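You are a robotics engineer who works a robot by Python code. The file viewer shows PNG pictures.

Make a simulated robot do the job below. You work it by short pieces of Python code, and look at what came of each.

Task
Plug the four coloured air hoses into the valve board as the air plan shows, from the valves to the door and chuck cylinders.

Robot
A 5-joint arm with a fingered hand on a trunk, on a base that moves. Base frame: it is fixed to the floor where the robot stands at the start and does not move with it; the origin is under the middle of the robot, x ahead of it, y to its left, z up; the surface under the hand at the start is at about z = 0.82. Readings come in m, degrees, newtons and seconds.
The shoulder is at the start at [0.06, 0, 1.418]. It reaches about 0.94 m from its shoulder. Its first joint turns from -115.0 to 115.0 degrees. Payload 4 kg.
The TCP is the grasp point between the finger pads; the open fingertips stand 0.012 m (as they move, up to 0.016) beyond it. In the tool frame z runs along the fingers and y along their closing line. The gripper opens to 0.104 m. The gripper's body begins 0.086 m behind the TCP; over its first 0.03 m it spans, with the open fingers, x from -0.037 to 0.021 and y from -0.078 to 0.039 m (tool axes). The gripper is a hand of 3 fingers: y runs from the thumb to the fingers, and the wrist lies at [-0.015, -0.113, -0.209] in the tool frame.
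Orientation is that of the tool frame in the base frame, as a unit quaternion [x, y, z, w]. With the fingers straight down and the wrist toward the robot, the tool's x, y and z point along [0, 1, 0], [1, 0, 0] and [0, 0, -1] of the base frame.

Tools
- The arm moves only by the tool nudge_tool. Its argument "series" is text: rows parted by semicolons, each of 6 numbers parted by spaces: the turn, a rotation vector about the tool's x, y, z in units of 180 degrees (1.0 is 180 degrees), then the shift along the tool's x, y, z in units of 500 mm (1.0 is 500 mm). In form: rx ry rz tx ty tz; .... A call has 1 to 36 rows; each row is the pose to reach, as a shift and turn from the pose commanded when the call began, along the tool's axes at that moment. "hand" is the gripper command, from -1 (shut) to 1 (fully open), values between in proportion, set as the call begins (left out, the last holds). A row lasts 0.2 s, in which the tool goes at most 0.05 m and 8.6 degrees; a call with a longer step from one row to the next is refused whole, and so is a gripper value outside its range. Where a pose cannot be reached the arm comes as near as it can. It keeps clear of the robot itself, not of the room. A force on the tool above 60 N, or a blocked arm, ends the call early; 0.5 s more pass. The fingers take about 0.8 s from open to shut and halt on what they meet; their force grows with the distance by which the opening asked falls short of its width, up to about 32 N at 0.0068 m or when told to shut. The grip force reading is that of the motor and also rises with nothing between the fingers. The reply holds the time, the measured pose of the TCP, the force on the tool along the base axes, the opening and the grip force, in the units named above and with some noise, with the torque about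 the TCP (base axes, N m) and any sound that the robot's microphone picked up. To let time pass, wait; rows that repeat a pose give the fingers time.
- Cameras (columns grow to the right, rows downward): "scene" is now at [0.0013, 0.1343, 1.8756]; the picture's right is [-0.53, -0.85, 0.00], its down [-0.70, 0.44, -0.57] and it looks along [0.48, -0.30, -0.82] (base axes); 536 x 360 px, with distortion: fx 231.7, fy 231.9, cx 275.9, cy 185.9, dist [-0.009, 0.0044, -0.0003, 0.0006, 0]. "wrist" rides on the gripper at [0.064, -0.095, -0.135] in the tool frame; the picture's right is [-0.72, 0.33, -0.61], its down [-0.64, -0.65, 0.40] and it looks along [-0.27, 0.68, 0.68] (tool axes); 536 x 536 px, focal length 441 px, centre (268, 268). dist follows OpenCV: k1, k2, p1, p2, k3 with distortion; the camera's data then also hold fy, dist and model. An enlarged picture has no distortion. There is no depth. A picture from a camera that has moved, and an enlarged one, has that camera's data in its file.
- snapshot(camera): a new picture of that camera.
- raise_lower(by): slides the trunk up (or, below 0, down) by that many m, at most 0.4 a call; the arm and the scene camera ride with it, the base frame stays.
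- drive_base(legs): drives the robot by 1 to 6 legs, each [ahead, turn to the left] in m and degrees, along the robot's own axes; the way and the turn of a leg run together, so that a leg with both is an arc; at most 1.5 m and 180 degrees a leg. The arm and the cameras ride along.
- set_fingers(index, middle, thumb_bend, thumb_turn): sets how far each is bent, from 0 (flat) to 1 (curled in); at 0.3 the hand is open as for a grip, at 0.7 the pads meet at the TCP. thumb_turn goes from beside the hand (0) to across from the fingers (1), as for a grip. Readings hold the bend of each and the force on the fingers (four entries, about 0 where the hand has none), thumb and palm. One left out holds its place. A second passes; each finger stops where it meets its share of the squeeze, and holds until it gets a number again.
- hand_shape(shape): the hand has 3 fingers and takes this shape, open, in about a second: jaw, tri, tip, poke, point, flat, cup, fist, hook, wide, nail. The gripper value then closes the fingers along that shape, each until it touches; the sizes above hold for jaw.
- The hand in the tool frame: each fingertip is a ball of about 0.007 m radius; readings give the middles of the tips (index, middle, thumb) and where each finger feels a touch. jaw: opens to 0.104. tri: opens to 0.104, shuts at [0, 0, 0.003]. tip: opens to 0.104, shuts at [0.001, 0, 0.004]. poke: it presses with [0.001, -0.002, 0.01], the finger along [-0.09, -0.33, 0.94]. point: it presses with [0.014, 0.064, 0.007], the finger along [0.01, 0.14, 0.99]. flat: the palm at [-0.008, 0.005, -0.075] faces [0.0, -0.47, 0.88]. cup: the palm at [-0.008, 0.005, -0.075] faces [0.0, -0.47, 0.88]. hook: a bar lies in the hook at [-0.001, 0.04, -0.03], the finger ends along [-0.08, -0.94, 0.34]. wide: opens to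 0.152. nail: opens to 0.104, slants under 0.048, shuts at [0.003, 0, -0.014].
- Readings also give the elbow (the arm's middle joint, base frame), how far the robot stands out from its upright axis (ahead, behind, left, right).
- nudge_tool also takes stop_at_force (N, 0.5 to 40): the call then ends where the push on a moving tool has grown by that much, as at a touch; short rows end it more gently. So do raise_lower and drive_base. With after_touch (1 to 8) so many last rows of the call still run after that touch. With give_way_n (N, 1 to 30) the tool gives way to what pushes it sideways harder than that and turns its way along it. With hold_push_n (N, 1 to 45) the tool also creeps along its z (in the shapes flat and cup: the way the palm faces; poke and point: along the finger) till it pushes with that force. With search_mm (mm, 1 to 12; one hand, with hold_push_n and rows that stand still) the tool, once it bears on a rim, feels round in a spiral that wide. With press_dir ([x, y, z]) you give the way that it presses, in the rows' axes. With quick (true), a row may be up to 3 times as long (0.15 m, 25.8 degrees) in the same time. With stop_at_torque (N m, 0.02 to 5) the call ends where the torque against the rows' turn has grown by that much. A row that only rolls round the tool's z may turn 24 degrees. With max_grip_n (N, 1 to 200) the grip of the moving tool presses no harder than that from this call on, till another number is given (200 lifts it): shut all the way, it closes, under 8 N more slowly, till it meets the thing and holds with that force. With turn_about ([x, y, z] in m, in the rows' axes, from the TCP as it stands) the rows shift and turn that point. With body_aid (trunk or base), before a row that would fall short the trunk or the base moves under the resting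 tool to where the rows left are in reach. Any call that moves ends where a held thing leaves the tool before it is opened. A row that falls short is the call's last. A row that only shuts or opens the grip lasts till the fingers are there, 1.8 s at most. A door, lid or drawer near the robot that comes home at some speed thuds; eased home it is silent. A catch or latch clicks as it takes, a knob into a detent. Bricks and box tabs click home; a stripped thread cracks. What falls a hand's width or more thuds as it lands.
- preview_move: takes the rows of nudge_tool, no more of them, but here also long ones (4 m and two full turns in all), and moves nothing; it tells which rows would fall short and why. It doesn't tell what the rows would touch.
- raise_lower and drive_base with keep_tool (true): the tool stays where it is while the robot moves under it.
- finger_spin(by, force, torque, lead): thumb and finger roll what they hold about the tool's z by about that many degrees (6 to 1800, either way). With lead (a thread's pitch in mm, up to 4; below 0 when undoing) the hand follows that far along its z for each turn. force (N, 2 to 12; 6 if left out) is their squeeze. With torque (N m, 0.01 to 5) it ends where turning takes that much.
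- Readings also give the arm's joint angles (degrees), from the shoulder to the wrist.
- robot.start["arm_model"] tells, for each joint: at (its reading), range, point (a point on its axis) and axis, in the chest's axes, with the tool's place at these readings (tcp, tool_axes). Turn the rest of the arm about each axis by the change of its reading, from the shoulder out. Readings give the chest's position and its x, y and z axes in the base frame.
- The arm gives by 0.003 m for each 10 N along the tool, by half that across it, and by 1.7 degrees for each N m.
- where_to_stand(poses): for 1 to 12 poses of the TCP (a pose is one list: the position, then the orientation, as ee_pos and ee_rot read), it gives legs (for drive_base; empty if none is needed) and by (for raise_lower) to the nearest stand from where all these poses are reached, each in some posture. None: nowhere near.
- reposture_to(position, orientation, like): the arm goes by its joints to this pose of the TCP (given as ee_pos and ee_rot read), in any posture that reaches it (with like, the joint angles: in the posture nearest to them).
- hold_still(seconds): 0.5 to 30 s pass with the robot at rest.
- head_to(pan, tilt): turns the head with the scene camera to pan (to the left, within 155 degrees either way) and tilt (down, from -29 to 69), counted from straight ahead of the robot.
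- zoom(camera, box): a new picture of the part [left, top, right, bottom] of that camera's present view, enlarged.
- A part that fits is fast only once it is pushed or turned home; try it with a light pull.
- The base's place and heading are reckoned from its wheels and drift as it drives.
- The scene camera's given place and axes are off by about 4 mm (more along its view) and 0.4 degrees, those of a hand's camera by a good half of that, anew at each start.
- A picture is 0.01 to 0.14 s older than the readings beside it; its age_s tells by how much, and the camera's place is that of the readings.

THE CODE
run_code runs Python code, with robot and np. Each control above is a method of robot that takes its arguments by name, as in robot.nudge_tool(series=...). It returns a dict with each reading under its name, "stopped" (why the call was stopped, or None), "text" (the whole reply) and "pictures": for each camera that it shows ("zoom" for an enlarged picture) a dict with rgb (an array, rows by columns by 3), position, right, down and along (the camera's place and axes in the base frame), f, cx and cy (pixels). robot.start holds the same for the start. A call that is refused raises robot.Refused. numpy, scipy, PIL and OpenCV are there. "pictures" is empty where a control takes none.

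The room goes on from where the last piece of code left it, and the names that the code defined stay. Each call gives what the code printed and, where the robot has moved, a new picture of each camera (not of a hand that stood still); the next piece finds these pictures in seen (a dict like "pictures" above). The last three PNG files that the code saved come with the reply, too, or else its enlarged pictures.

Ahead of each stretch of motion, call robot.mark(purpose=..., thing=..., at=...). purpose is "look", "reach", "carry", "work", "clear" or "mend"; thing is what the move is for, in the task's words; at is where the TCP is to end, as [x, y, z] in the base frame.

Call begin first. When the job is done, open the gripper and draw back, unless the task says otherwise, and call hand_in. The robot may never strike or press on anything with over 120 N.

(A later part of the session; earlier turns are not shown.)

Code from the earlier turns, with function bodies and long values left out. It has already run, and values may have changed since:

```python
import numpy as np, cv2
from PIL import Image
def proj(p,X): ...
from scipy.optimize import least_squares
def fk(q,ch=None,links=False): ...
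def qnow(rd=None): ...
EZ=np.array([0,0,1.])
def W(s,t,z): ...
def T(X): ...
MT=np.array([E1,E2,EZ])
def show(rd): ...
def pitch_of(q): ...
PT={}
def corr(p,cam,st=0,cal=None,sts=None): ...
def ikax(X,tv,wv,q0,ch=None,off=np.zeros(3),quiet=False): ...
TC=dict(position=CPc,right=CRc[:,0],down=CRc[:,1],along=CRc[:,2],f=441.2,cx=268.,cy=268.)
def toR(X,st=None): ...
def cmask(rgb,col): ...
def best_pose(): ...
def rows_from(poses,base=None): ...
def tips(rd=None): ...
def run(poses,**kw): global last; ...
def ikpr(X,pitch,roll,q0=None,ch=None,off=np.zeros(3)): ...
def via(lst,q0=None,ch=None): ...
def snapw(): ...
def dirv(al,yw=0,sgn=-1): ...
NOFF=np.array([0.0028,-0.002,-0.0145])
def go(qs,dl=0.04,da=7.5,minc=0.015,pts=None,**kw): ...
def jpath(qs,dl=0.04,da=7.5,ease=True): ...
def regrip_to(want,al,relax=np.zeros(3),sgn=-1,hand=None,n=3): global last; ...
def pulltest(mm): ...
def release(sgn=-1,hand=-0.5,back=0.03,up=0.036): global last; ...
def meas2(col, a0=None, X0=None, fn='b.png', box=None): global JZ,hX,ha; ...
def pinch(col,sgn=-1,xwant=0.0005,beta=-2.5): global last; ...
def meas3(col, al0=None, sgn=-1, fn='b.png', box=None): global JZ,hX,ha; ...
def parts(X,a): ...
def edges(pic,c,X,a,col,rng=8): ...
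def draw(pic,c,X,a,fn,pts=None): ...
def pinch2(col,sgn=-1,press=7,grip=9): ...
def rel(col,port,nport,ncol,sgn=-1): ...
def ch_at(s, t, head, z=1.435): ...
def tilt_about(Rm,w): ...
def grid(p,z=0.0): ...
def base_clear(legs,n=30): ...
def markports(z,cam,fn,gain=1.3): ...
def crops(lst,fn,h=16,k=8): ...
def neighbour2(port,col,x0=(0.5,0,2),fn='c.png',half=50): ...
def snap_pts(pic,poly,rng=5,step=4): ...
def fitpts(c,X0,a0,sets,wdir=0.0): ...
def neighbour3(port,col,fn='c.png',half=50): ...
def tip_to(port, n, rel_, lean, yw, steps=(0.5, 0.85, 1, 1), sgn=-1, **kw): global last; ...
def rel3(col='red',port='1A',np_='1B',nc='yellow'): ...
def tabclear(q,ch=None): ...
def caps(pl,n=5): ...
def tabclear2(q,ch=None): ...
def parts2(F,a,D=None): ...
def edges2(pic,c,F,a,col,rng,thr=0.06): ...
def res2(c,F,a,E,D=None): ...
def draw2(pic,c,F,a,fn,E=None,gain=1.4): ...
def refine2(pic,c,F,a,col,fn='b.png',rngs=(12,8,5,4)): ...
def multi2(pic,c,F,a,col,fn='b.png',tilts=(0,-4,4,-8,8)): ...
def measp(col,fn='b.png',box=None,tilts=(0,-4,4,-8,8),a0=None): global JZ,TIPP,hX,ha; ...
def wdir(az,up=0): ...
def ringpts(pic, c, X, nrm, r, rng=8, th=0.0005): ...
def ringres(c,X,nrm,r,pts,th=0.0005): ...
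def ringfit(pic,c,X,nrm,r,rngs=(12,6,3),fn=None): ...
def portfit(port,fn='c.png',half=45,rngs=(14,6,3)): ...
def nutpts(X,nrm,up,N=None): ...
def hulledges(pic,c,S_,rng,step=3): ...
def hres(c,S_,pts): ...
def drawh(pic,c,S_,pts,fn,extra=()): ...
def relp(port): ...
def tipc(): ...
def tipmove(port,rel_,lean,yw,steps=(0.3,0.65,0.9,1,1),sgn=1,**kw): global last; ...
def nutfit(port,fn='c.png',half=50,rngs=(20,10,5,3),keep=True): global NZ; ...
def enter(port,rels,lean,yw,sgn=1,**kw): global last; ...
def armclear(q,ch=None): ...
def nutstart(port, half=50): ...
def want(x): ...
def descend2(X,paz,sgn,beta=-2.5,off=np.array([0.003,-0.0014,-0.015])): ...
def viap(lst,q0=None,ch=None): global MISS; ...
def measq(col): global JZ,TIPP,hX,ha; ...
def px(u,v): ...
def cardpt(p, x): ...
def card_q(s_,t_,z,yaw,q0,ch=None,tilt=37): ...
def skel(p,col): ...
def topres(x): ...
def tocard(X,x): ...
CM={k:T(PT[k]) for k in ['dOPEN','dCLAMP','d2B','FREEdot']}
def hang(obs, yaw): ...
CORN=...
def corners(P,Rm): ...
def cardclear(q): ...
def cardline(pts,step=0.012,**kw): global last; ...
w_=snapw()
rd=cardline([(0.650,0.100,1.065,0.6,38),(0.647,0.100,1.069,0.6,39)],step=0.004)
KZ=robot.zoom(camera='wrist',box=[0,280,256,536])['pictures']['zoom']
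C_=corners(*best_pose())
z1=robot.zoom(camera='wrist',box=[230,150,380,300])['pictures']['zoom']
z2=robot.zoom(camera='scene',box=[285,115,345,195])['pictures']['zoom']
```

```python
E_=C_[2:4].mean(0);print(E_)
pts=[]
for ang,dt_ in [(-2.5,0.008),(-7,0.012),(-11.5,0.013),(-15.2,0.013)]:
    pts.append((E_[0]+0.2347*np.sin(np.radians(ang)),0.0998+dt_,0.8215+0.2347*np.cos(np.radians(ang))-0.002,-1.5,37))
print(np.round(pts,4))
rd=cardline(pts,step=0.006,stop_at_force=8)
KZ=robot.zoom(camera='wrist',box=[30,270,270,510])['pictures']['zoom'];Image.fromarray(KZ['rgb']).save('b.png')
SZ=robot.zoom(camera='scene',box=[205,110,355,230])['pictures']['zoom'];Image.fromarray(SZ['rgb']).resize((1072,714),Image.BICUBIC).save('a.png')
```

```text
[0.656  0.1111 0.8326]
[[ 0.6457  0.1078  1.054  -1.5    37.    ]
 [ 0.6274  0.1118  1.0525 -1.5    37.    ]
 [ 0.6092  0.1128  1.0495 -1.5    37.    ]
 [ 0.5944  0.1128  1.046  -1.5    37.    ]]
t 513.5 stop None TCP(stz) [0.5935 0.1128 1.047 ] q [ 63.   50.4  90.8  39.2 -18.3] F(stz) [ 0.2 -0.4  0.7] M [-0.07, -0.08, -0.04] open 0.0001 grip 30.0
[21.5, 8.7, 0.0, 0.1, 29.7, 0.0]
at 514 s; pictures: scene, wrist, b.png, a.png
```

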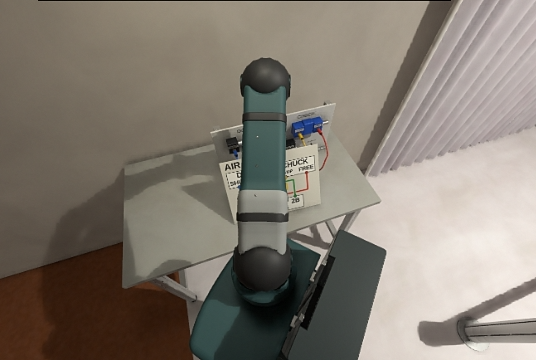

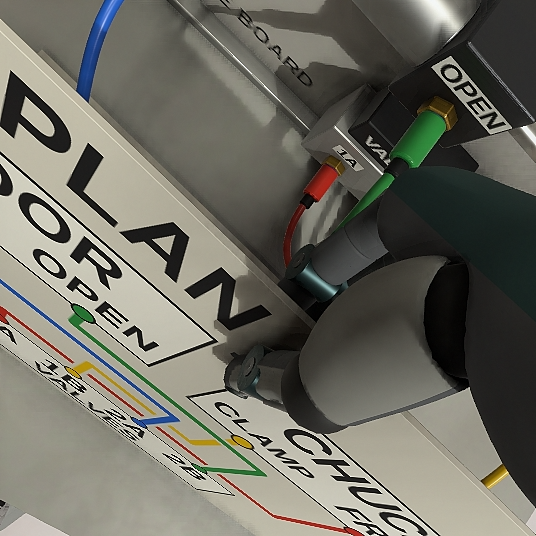

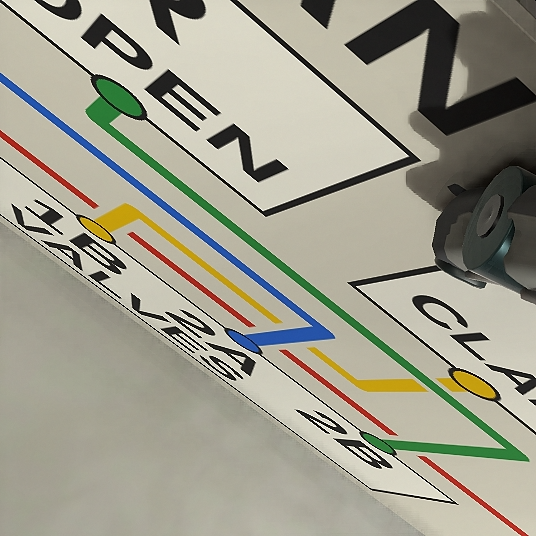

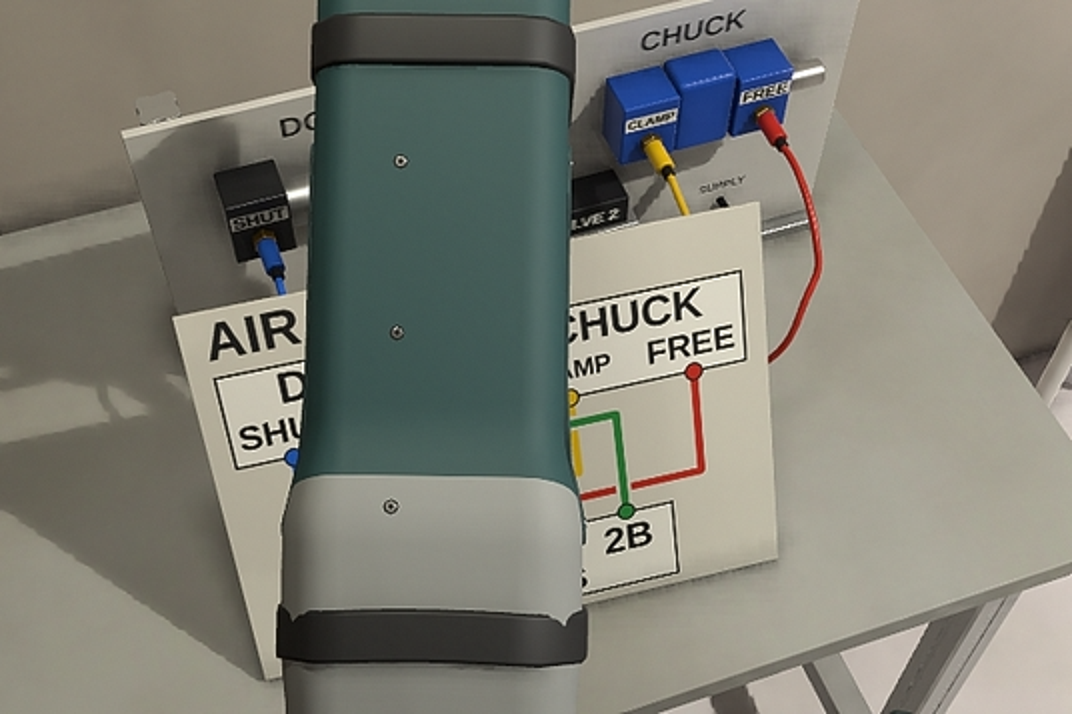

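```python
HM,HX=hang([('dOPEN',KZ,119,97),('dCLAMP',KZ,474,384),('d2A',KZ,245,341),('d1B',KZ,96,228),('d2B',KZ,378,443)],0.0)
C_=corners(*best_pose());print(C_.round(3),'foot centre',C_[:4].mean(0).round(4))
robot.mark(purpose='clear',thing='air plan stand',at=W(0.625,0.11,1.115).tolist())
P,Rm=best_pose()
rd=run([(P,Rm)]*3,hand=-0.15);print(rd['finger forces'])
KZ=robot.zoom(camera='wrist',box=[30,270,270,510])['pictures']['zoom']
```

```text
turn (s,t,z) deg [ 0.5 -0.2 -4. ] shift [0.0002 0.0017 0.0009] [ 0.1  0.1  0.2 -0.  -1.  -0.4  0.9  0.6 -0.2 -0.2  0.2  0.8  0.4]
[[ 0.453 -0.085  0.819]
 [ 0.482  0.335  0.823]
 [ 0.672  0.322  0.823]
 [ 0.642 -0.098  0.819]
 [ 0.601 -0.098  1.084]
 [ 0.631  0.322  1.088]] foot centre [0.5624 0.1183 0.8209]
t 515.4 stop None TCP(stz) [0.5931 0.1129 1.047 ] q [ 63.   50.4  90.6  39.4 -18.3] F(stz) [-0.3 -0.5  0.2] M [0.02, 0.02, 0.03] open 0.044 grip 0.1
[0.1, 0.0, 0.0, 0.0, 0.1, 0.0]
at 515 s; pictures: scene, wrist, 1276_zoom.png
```

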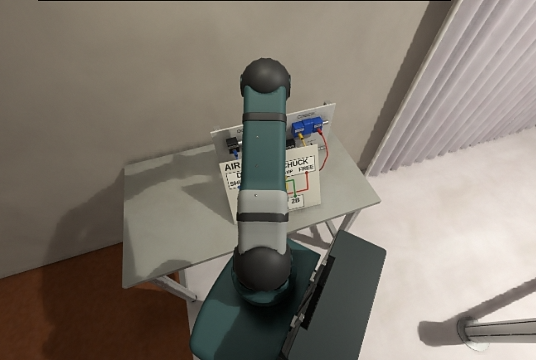

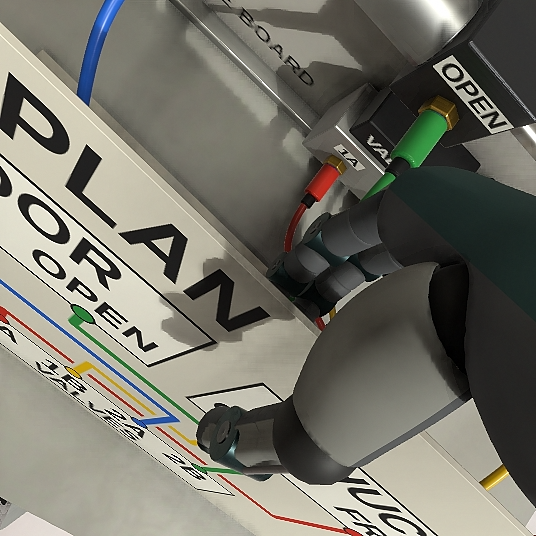

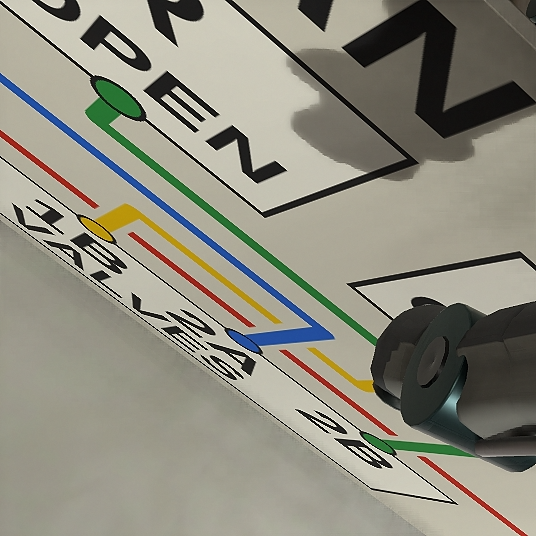

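```python
P,Rm=best_pose();p=T(P)
rd=cardline([(p[0]+0.016,p[1]-0.001,p[2]+0.028,-1.5,37),(p[0]+0.032,p[1]-0.002,p[2]+0.058,-1.5,37),(p[0]+0.034,p[1]-0.004,p[2]+0.088,-1.5,37)],step=0.025)
W11=snapw();Image.fromarray(np.clip(W11['rgb'].astype(float)*1.4,0,255).astype(np.uint8)).resize((1072,1072),Image.BICUBIC).save('a.png')
```

```text
t 516.8 stop None TCP(stz) [0.6281 0.1102 1.1345] q [ 62.2  44.9  83.5  51.2 -17.1] F(stz) [-0.1 -1.  -0.5] M [0.04, -0.02, 0.01] open 0.044 grip 0.0
[0.0, 0.0, 0.0, 0.1, 0.0, 0.0]
at 517 s; pictures: scene, wrist, a.png
```

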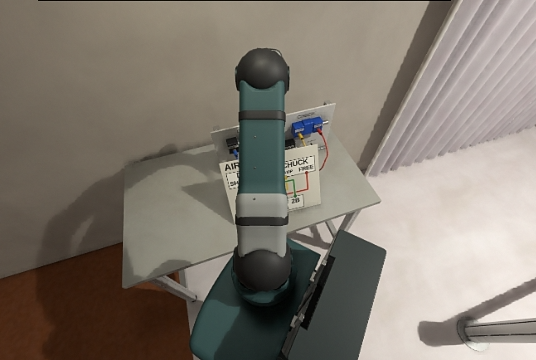

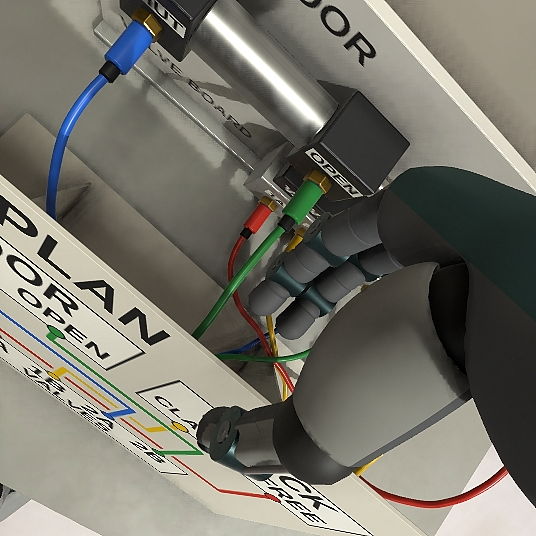

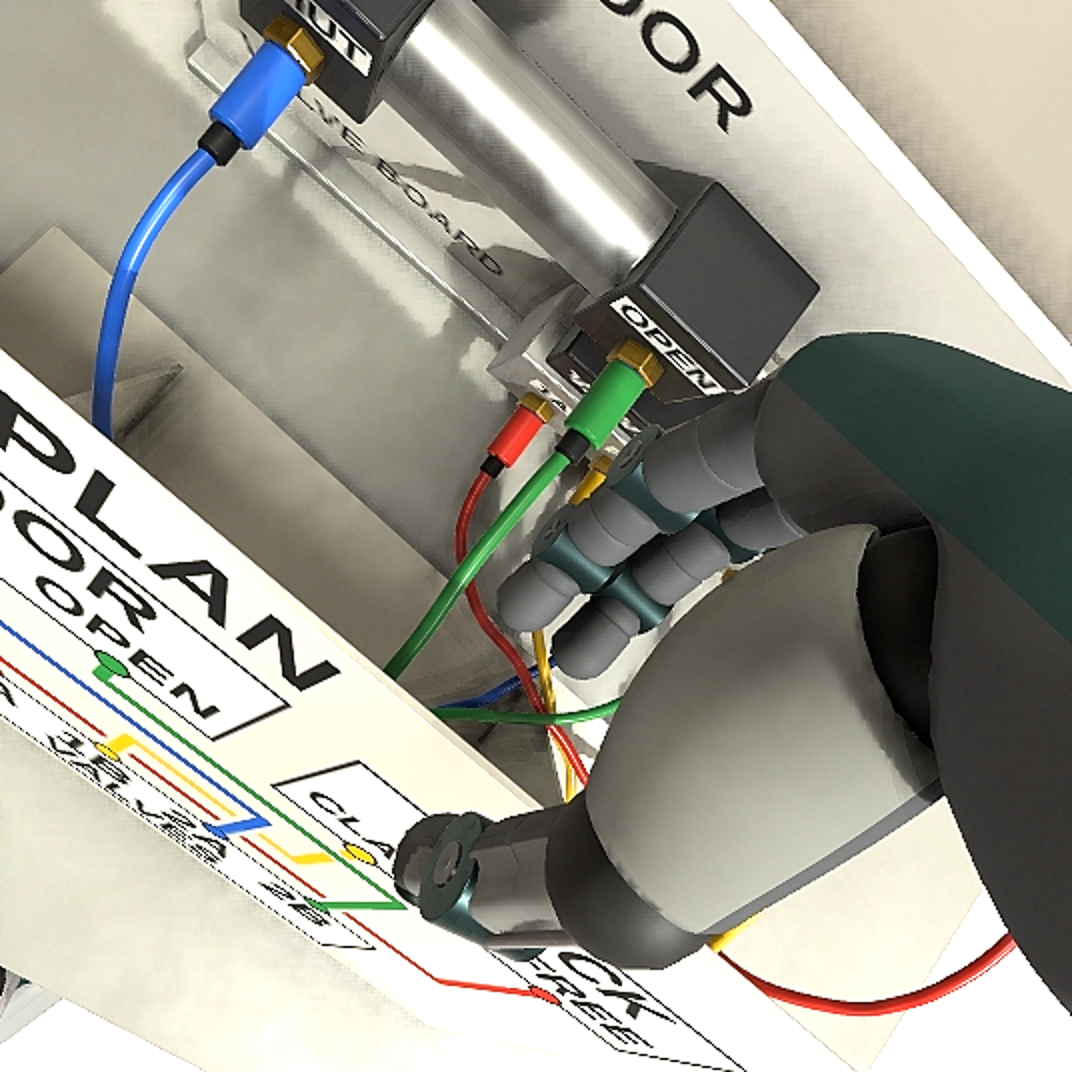

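```python
fR,fL=C_[0].copy(),C_[1].copy();lat=(fL-fR)*[1,1,0];lat/=np.linalg.norm(lat);fw=np.array([lat[1],-lat[0],0]);upp=fw*0.493+np.array([0,0,0.870]);nn=-fw*0.870+np.array([0,0,0.493])
PK=(np.r_[fR[:2],0.821],lat,fw);print(np.degrees(np.arctan2(fw[1],fw[0])))
f0=np.r_[fR[:2],0.8225]+lat*(0.088-fR[1])
tipo=np.array([-0.0095,0.006,0.004]);Xc=f0+upp*0.05+nn*0.0075;print(Xc)
pd_=wdir(-8)
qp=ikax(W(*Xc),dirv(15,0,-1),wdir(-4),np.array([70,80,110,-30,-100.]),off=tipo);print(qp.round(0),pitch_of(qp))
JAW=np.vstack([caps([(6,6,4,7),(6,20,-12,8.5),(7,38,-34,9.5),(8,35,-70,12)]),caps([(-10,6,4,7),(-11,20,-12,8.5),(-12,38,-34,9.5),(-12,35,-70,12)]),caps([(0,-7,3,8),(0,-22,-14,10),(-3,-40,-45,13),(-12,-50,-90,26)]),[[-0.015,-0.09,-0.17,0.04],[0.064,-0.1,-0.14,0.025]]])
def plategap(q):
    P,Rm=fk(q);X=(JAW[:,:3]@Rm.T+P)@MT.T;h=(X-f0)@upp;g=np.hypot(np.maximum((X-f0)@nn,-1),np.maximum(h-0.303,0))-JAW[:,3];return g,X[:,2]-JAW[:,3]-0.821
g,b=plategap(qp);i=np.argsort(g)[:6];print(g[i].round(4),(JAW[i,:3]*1000).round(),b.min())
qpre=ikax(W(*Xc)-pd_*0.02,dirv(15,0,-1),wdir(-4),qp,off=tipo)
qs=via([(0.55,0.105,1.15,86,-30),(0.47,0.095,1.08,78,-55),(0.44,0.09,0.96,70,-85)])+[qpre];print(np.round(qs))
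path=jpath(qs,0.04,7.5);print(len(path),np.round([plategap(q)[0].min() for q in path],3));print(robot.preview_move(series=rows_from([fk(q) for q in path]))['text'][:150])
```

```text
-4.023495009311744
[0.4831 0.0863 0.8697]
[  67.   65.  119.  -16. -119.] 77.31715178862173
[0.0001 0.0007 0.0013 0.0019 0.0025 0.0025] [[-10.   6.   4.]
 [-10.  10.   0.]
 [-10.  13.  -4.]
 [-11.  16.  -8.]
 [-11.  20. -12.]
 [-11.  20. -12.]] 0.038729276271304736
[[  62.   45.   84.   51.  -17.]
 [  66.   32.  106.   38.  -30.]
 [  69.   31.  127.   10.  -55.]
 [  70.   51.  132.  -23.  -85.]
 [  68.   65.  122.  -19. -120.]]
17 [0.043 0.057 0.05  0.054 0.069 0.076 0.07  0.059 0.049 0.044 0.048 0.054
 0.056 0.053 0.044 0.027 0.017]
every row is in reach
fingertips at the last pose, as now bent (base frame): [[0.459, 0.03, 0.851], [0.475, 0.029, 0.855], [0.455, -0.012, 0.893]]
at 517 s; pictures: scene, wrist
```

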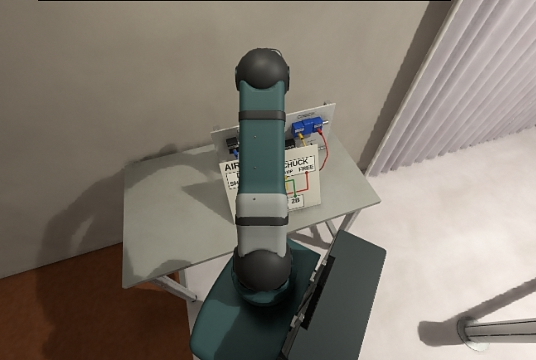

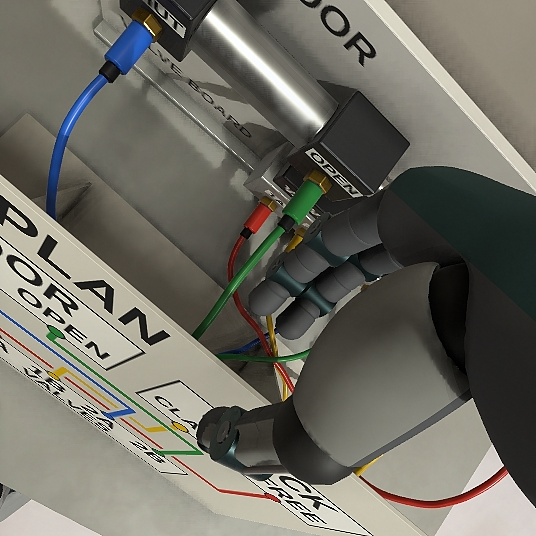

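```python
robot.mark(purpose='reach',thing='air plan stand',at=fk(qpre)[0].tolist())
rd=go(qs,dl=0.04,da=7.5,minc=0.0,hand=-0.93)
if rd and not rd['stopped']:
    robot.mark(purpose='work',thing='air plan stand back to its place',at=(fk(qp)[0]+pd_*0.024).tolist())
    P,Rm=best_pose();X0=P+Rm@tipo;q0=ikax(X0,Rm.T@wdir(-4),wdir(-4),qnow(),off=tipo);X1=W(*Xc)+pd_*0.024
    ps=[fk(ikax(X0+(X1-X0)*k,dirv(15,0,-1),wdir(-4),q0,off=tipo)) for k in (0.2,0.4,0.55,0.7,0.85,1,1)]
    rd=robot.nudge_tool(series=rows_from(ps,fk(q0)),stop_at_force=8);last=rd;show(rd);print(rd['finger forces'],rd.get('touch'),tips())
SZ=robot.zoom(camera='scene',box=[205,110,355,230])['pictures']['zoom'];Image.fromarray(SZ['rgb']).resize((1072,714),Image.BICUBIC).save('a.png')
```

```text
17 rows; clearance [0.055, 0.061, 0.052, 0.058, 0.072, 0.078, 0.071, 0.06, 0.048, 0.043, 0.046, 0.052, 0.053, 0.05, 0.042, 0.029, 0.021]
t 520.7 stop None TCP(stz) [0.4507 0.0877 0.8758] q [  67.7   64.1  122.1  -18.7 -120.1] F(stz) [ 0.7 -1.2 -0.4] M [0.02, 0.0, 0.01] open 0.0046 grip 0.0
t 522.9 stop None TCP(stz) [0.495  0.0809 0.8749] q [  66.2   64.8  114.8  -12.  -118.5] F(stz) [-2.5  1.6  3.6] M [0.0, 0.0, 0.03] open 0.0035 grip 0.1
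[0.0, 4.8, 0.0, 0.0, 0.0, 0.0] [None, [-0.0149, 0.0135, 0.0081], None] [[0.4902 0.0849 0.865 ]
 [0.5058 0.0851 0.8695]
 [0.4945 0.0724 0.8788]]
at 523 s; pictures: scene, wrist, a.png
```

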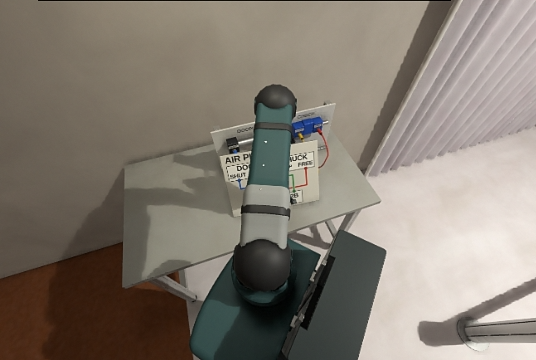

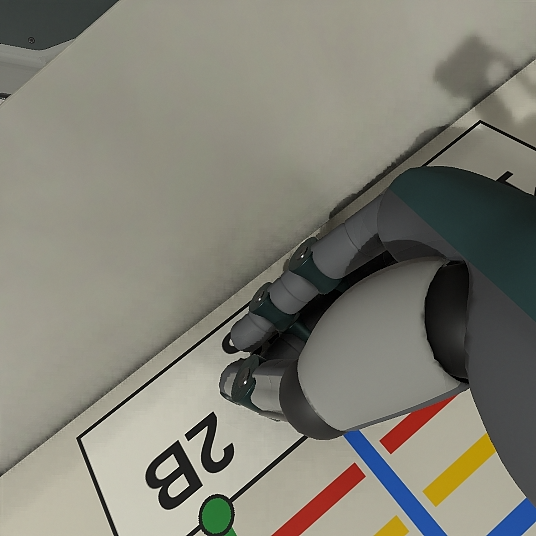

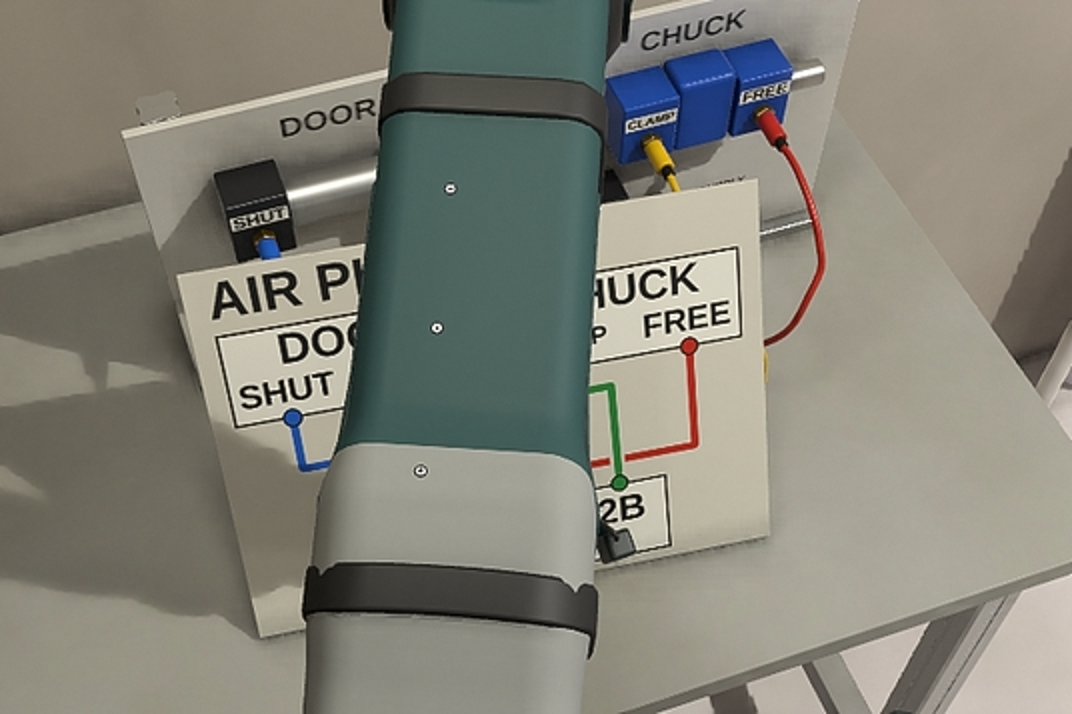

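```python
CM.update(TR=T(PT['TR']),LR=T(PT['LR']),TL=np.array([0.678,0.316,1.085]),LL=np.array([0.528,0.315,0.824]))
def standfit(pic,obs,k=2):
    c=corr(pic,'s');s=least_squares(lambda x:np.concatenate([proj(c,cardpt(CM[n],x))-np.array(uv)/k for n,uv in obs.items()]),[0.6,0.1,0.],loss='soft_l1');x=s.x
    for nm,p in [('foot centre',CORN[:4].mean(0)),('fold centre',CORN[:2].mean(0)),('top centre',CORN[4:].mean(0))]:
        d=T(cardpt(p,x)-toR(W(*p)));print(nm,'off by',d[:2].round(4),np.linalg.norm(d).round(4))
    print('yaw',round(x[2],1),s.fun.round(1));return x
print('before the push');standfit(SZ,dict(FREEdot=(694,371),d2B=(626,511),TR=(761,202),LR=(778,559),TL=(173,317),LL=(265,680)))
print('now');x1=standfit(SZ,dict(FREEdot=(689,345),d2B=(619,482),TR=(757,180),LR=(770,535),TL=(177,274),LL=(259,638)))
```

```text
before the push
foot centre off by [-0.06    0.0092] 0.0607
fold centre off by [-0.0598  0.016 ] 0.0619
top centre off by [-0.0602  0.0052] 0.0604
yaw -4.0 [-0.   0.7  0.8  0.1 -1.3  0.1  0.4 -0.3 -0.3 -0.6  0.1 -0.1]
now
foot centre off by [-0.0305  0.0025] 0.0306
fold centre off by [-0.03    0.0126] 0.0326
top centre off by [-0.0308 -0.0034] 0.031
yaw -6.1 [-0.1  0.8  0.7  0.3 -0.5 -0.5  0.2  0.1 -0.6 -0.2  0.3 -0.4]
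at 523 s; pictures: none, as the robot has not moved
```

```python
robot.mark(purpose='clear',thing='air plan stand',at=W(0.46,0.07,1.10).tolist())
f0=f0+fw*0.028
q0=qnow();P,Rm=fk(q0);qb=ikax(P+Rm@tipo-pd_*0.025+EZ*0.004,dirv(15,0,-1),wdir(-4),q0,off=tipo)
ql=card_q(0.635,-0.075,1.165,0,np.array([78,60,60,60,-35.]));print(ql.round(0))
c=dict(TC);c.update(f=441,cx=268,cy=268);Pl,Rl=fk(ql);print({k:proj(c,Rl.T@(toR(PT[k])-Pl)).round() for k in ['1A','1B','2A','2B','CLAMP']})
qs=[q0,qb]+via([(0.45,0.075,0.98,72,-95),(0.48,0.04,1.13,82,-65),(0.56,-0.03,1.18,88,-45)],qb)[1:]+[ql];print(np.round(qs))
path=jpath(qs,0.04,7.5);print(len(path),np.round([plategap(q)[0].min() for q in path],3))
rd=go(qs[:4],dl=0.04,da=7.5,minc=-1)
if rd and not rd['stopped']:
    robot.mark(purpose='look',thing='plugs in the valve ports',at=Pl.tolist())
    rd=go([qnow()]+qs[4:],dl=0.04,da=7.5,minc=0.02,hand=0.0)
SZ=robot.zoom(camera='scene',box=[205,110,355,230])['pictures']['zoom'];Image.fromarray(SZ['rgb']).resize((1072,714),Image.BICUBIC).save('a.png')
```

```text
[ 77.  60.  50.  70. -34.]
{'1A': array([110.,  83.]), '1B': array([152., 120.]), '2A': array([191., 155.]), '2B': array([228., 188.]), 'CLAMP': array([292., 194.])}
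[[  66.   65.  115.  -12. -118.]
 [  67.   64.  120.  -16. -119.]
 [  71.   47.  130.  -16.  -95.]
 [  75.   28.  118.   26.  -65.]
 [  78.   40.   86.   52.  -45.]
 [  77.   60.   50.   70.  -34.]]
18 [0.024 0.058 0.074 0.078 0.078 0.074 0.076 0.083 0.094 0.105 0.111 0.103
 0.089 0.082 0.082 0.077 0.069 0.065]
11 rows; clearance [0.004, 0.036, 0.047, 0.051, 0.051, 0.048, 0.051, 0.058, 0.068, 0.081, 0.087]
t 525.6 stop None TCP(stz) [0.4769 0.0286 1.1164] q [ 75.2  28.7 117.5  25.4 -65.5] F(stz) [ 0.9  0.  -0.3] M [0.03, -0.03, -0.02] open 0.0043 grip 0.0
8 rows; clearance [0.085, 0.078, 0.073, 0.077, 0.086, 0.087, 0.088, 0.09]
t 527.6 stop None TCP(stz) [ 0.6335 -0.0736  1.1638] q [ 77.3  59.7  50.4  70.4 -33.7] F(stz) [-0.1 -0.6  0.2] M [-0.03, 0.03, -0.02] open 0.051 grip 0.1
at 528 s; pictures: scene, wrist, a.png
```

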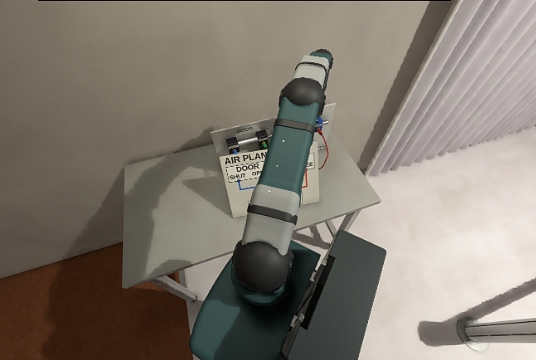

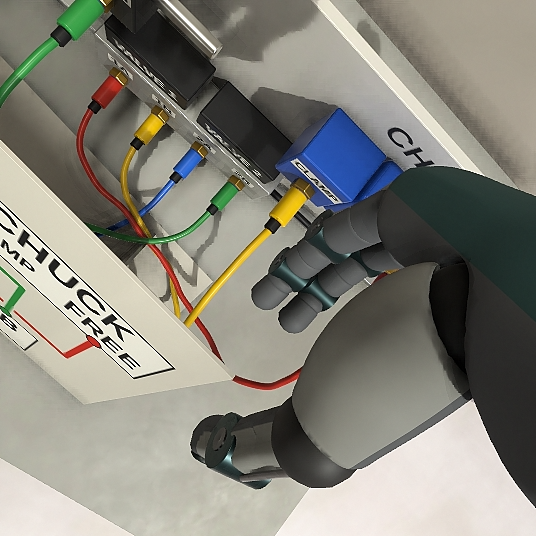

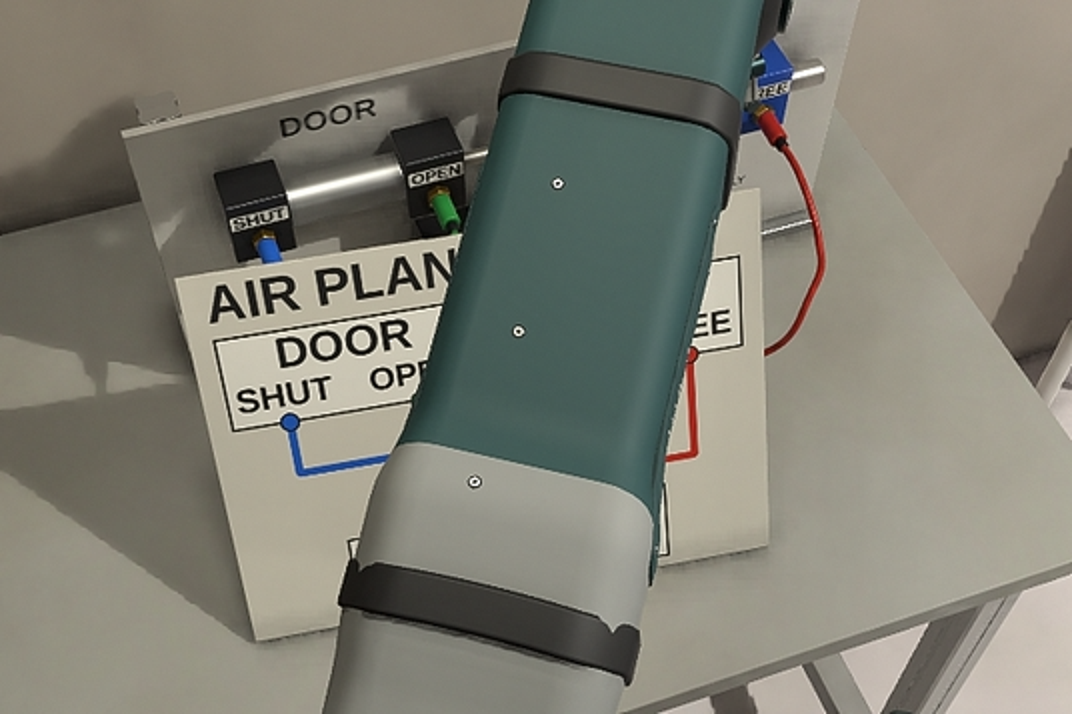

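```python
x2=standfit(SZ,dict(FREEdot=(692,354),TR=(761,187),LR=(768,546),TL=(175,278),LL=(255,641)))
K0=robot.zoom(camera='wrist',box=[50,300,250,420])['pictures']['zoom']
za=robot.zoom(camera='wrist',box=[80,55,180,155])['pictures']['zoom'];zb=robot.zoom(camera='wrist',box=[160,130,260,230])['pictures']['zoom'];zc=robot.zoom(camera='wrist',box=[245,160,335,250])['pictures']['zoom']
Image.fromarray(np.hstack([z['rgb'] for z in (za,zb,zc)])).save('a.png')
rd=robot.hold_still(seconds=8);last=rd
K1=robot.zoom(camera='wrist',box=[50,300,250,420])['pictures']['zoom']
def reddot(p):
    m=cmask(p['rgb'],'red');m[:, 250:]=0;m=cv2.erode(m,np.ones((13,13),np.uint8));ys,xs=np.nonzero(m);return np.array([xs.mean(),ys.mean()]) if len(xs) else None
print(reddot(K0),reddot(K1),K0['f']);Image.fromarray(np.vstack([K0['rgb'],K1['rgb']])).save('b.png')
```

```text
foot centre off by [-0.0362  0.0045] 0.0365
fold centre off by [-0.0355  0.0161] 0.039
top centre off by [-0.0366 -0.0023] 0.0367
yaw -7.0 [-0.9  0.7 -0.8  0.5  1.4 -0.3  0.1 -0.6  0.6  0. ]
[ 89.6562 231.7125] [ 86.9938 231.4092] 1182.5
at 536 s; pictures: scene, wrist, a.png, b.png
```

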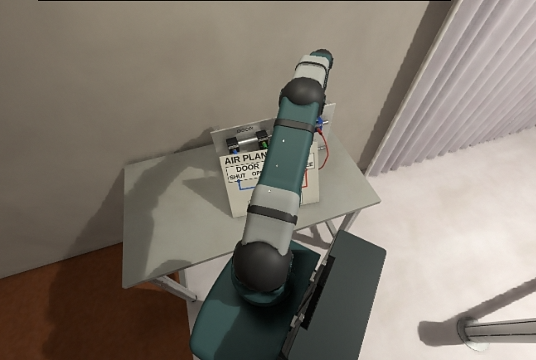

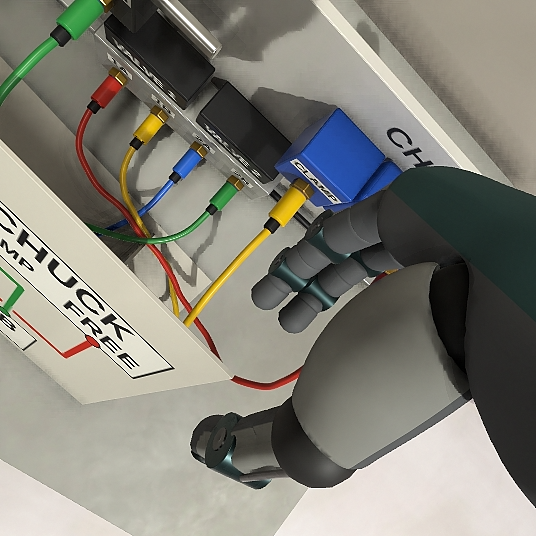

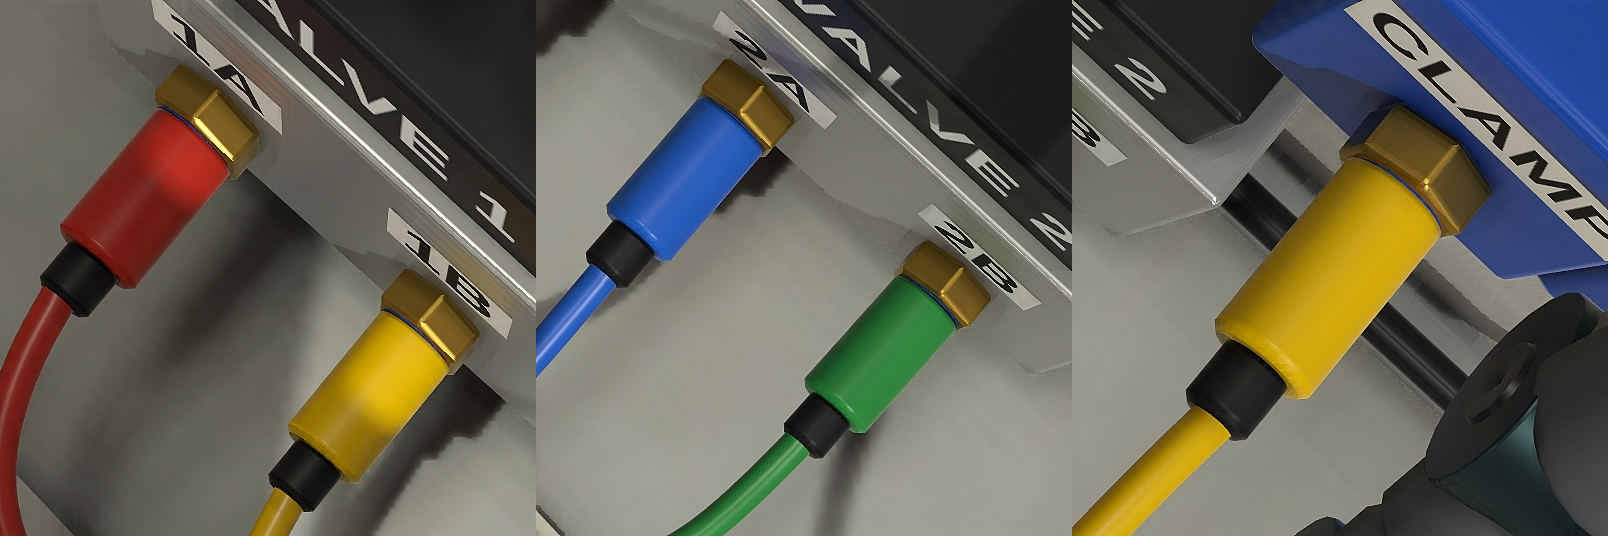

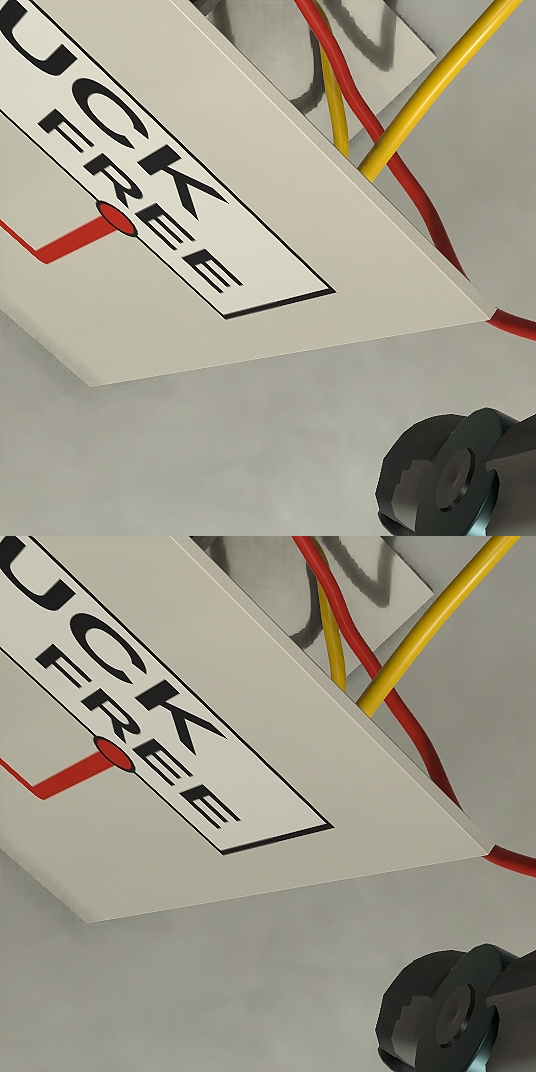

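```python
qe=ikpr(W(0.43,0.05,1.17),84,-34,qnow(),off=NOFF);qs=via([(0.54,-0.02,1.19,88,-34)])+[qe];print(np.round(qs))
robot.mark(purpose='clear',thing='valve board and air plan stand',at=fk(qe)[0].tolist())
rd=go(qs,dl=0.04,da=7.5,minc=0.02,hand=1.0)
def standview():
    return [robot.zoom(camera='scene',box=b)['pictures']['zoom'] for b in ([290,135,335,165],[200,135,245,165])]
V0=standview();SZ=robot.zoom(camera='scene',box=[205,110,355,230])['pictures']['zoom'];Image.fromarray(SZ['rgb']).resize((1072,714),Image.BICUBIC).save('a.png')
rd=robot.hold_still(seconds=15);last=rd
V1=standview();SZ1=robot.zoom(camera='scene',box=[205,110,355,230])['pictures']['zoom']
Image.fromarray(np.vstack([np.hstack([v['rgb'] for v in V[::-1]]) for V in (V0,V1)])).save('b.png');Image.fromarray(SZ1['rgb']).resize((1072,714),Image.BICUBIC).save('c.png')
```

```text
[[ 77.  59.  51.  70. -34.]
 [ 79.  36.  91.  51. -34.]
 [ 80.  19. 124.  31. -34.]]
8 rows; clearance [0.087, 0.087, 0.089, 0.092, 0.103, 0.122, 0.144, 0.155]
t 537.8 stop None TCP(stz) [0.4227 0.0458 1.1533] q [ 80.1  19.7 123.8  30.5 -34.2] F(stz) [ 0.2 -0.1 -0.1] M [0.03, -0.01, -0.01] open 0.0969 grip 0.0
at 553 s; pictures: scene, wrist, a.png, b.png, c.png
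```

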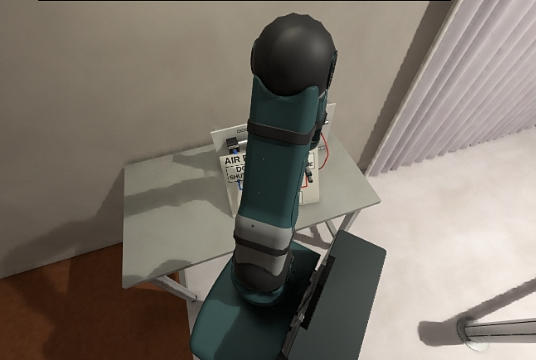

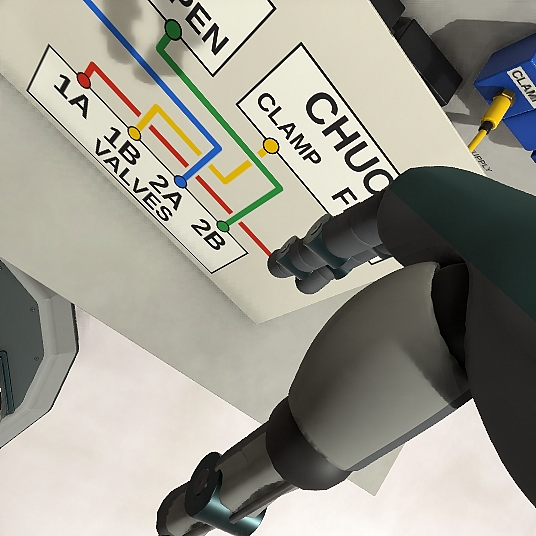

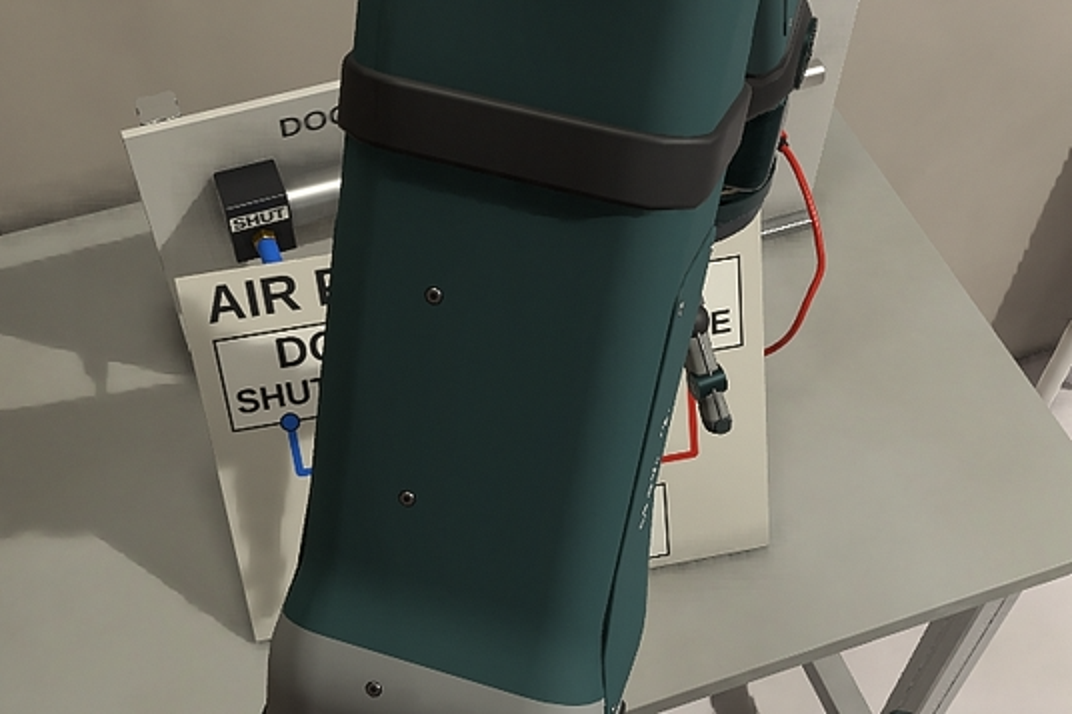

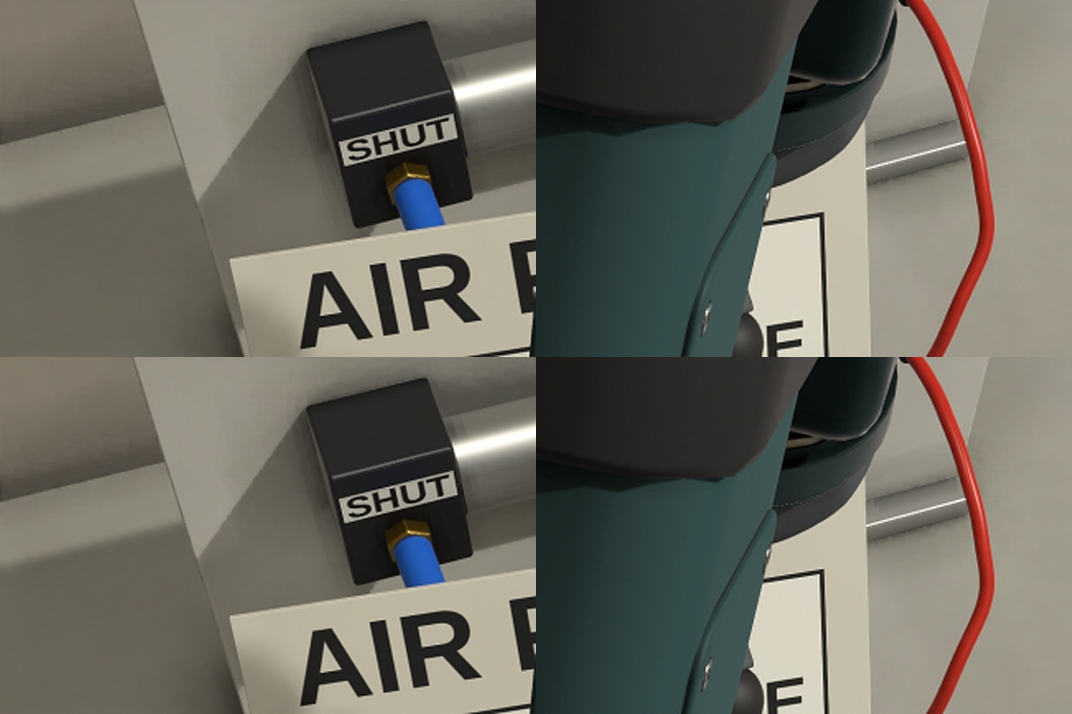

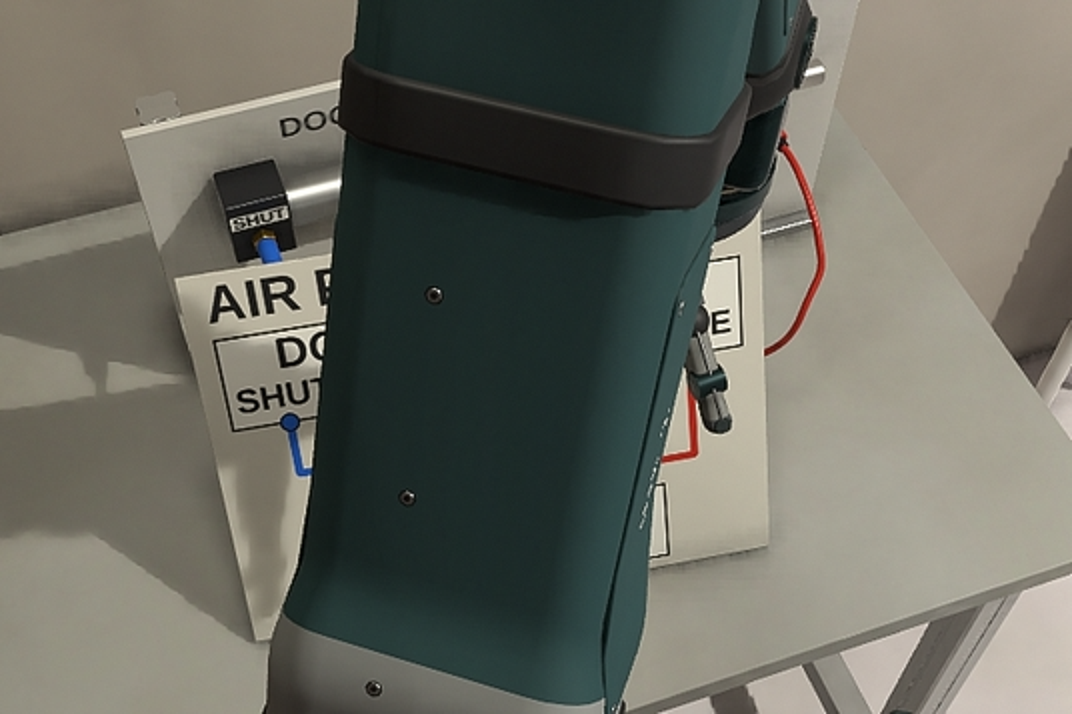

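Request:
hand_in()

```text
Handed in.
```

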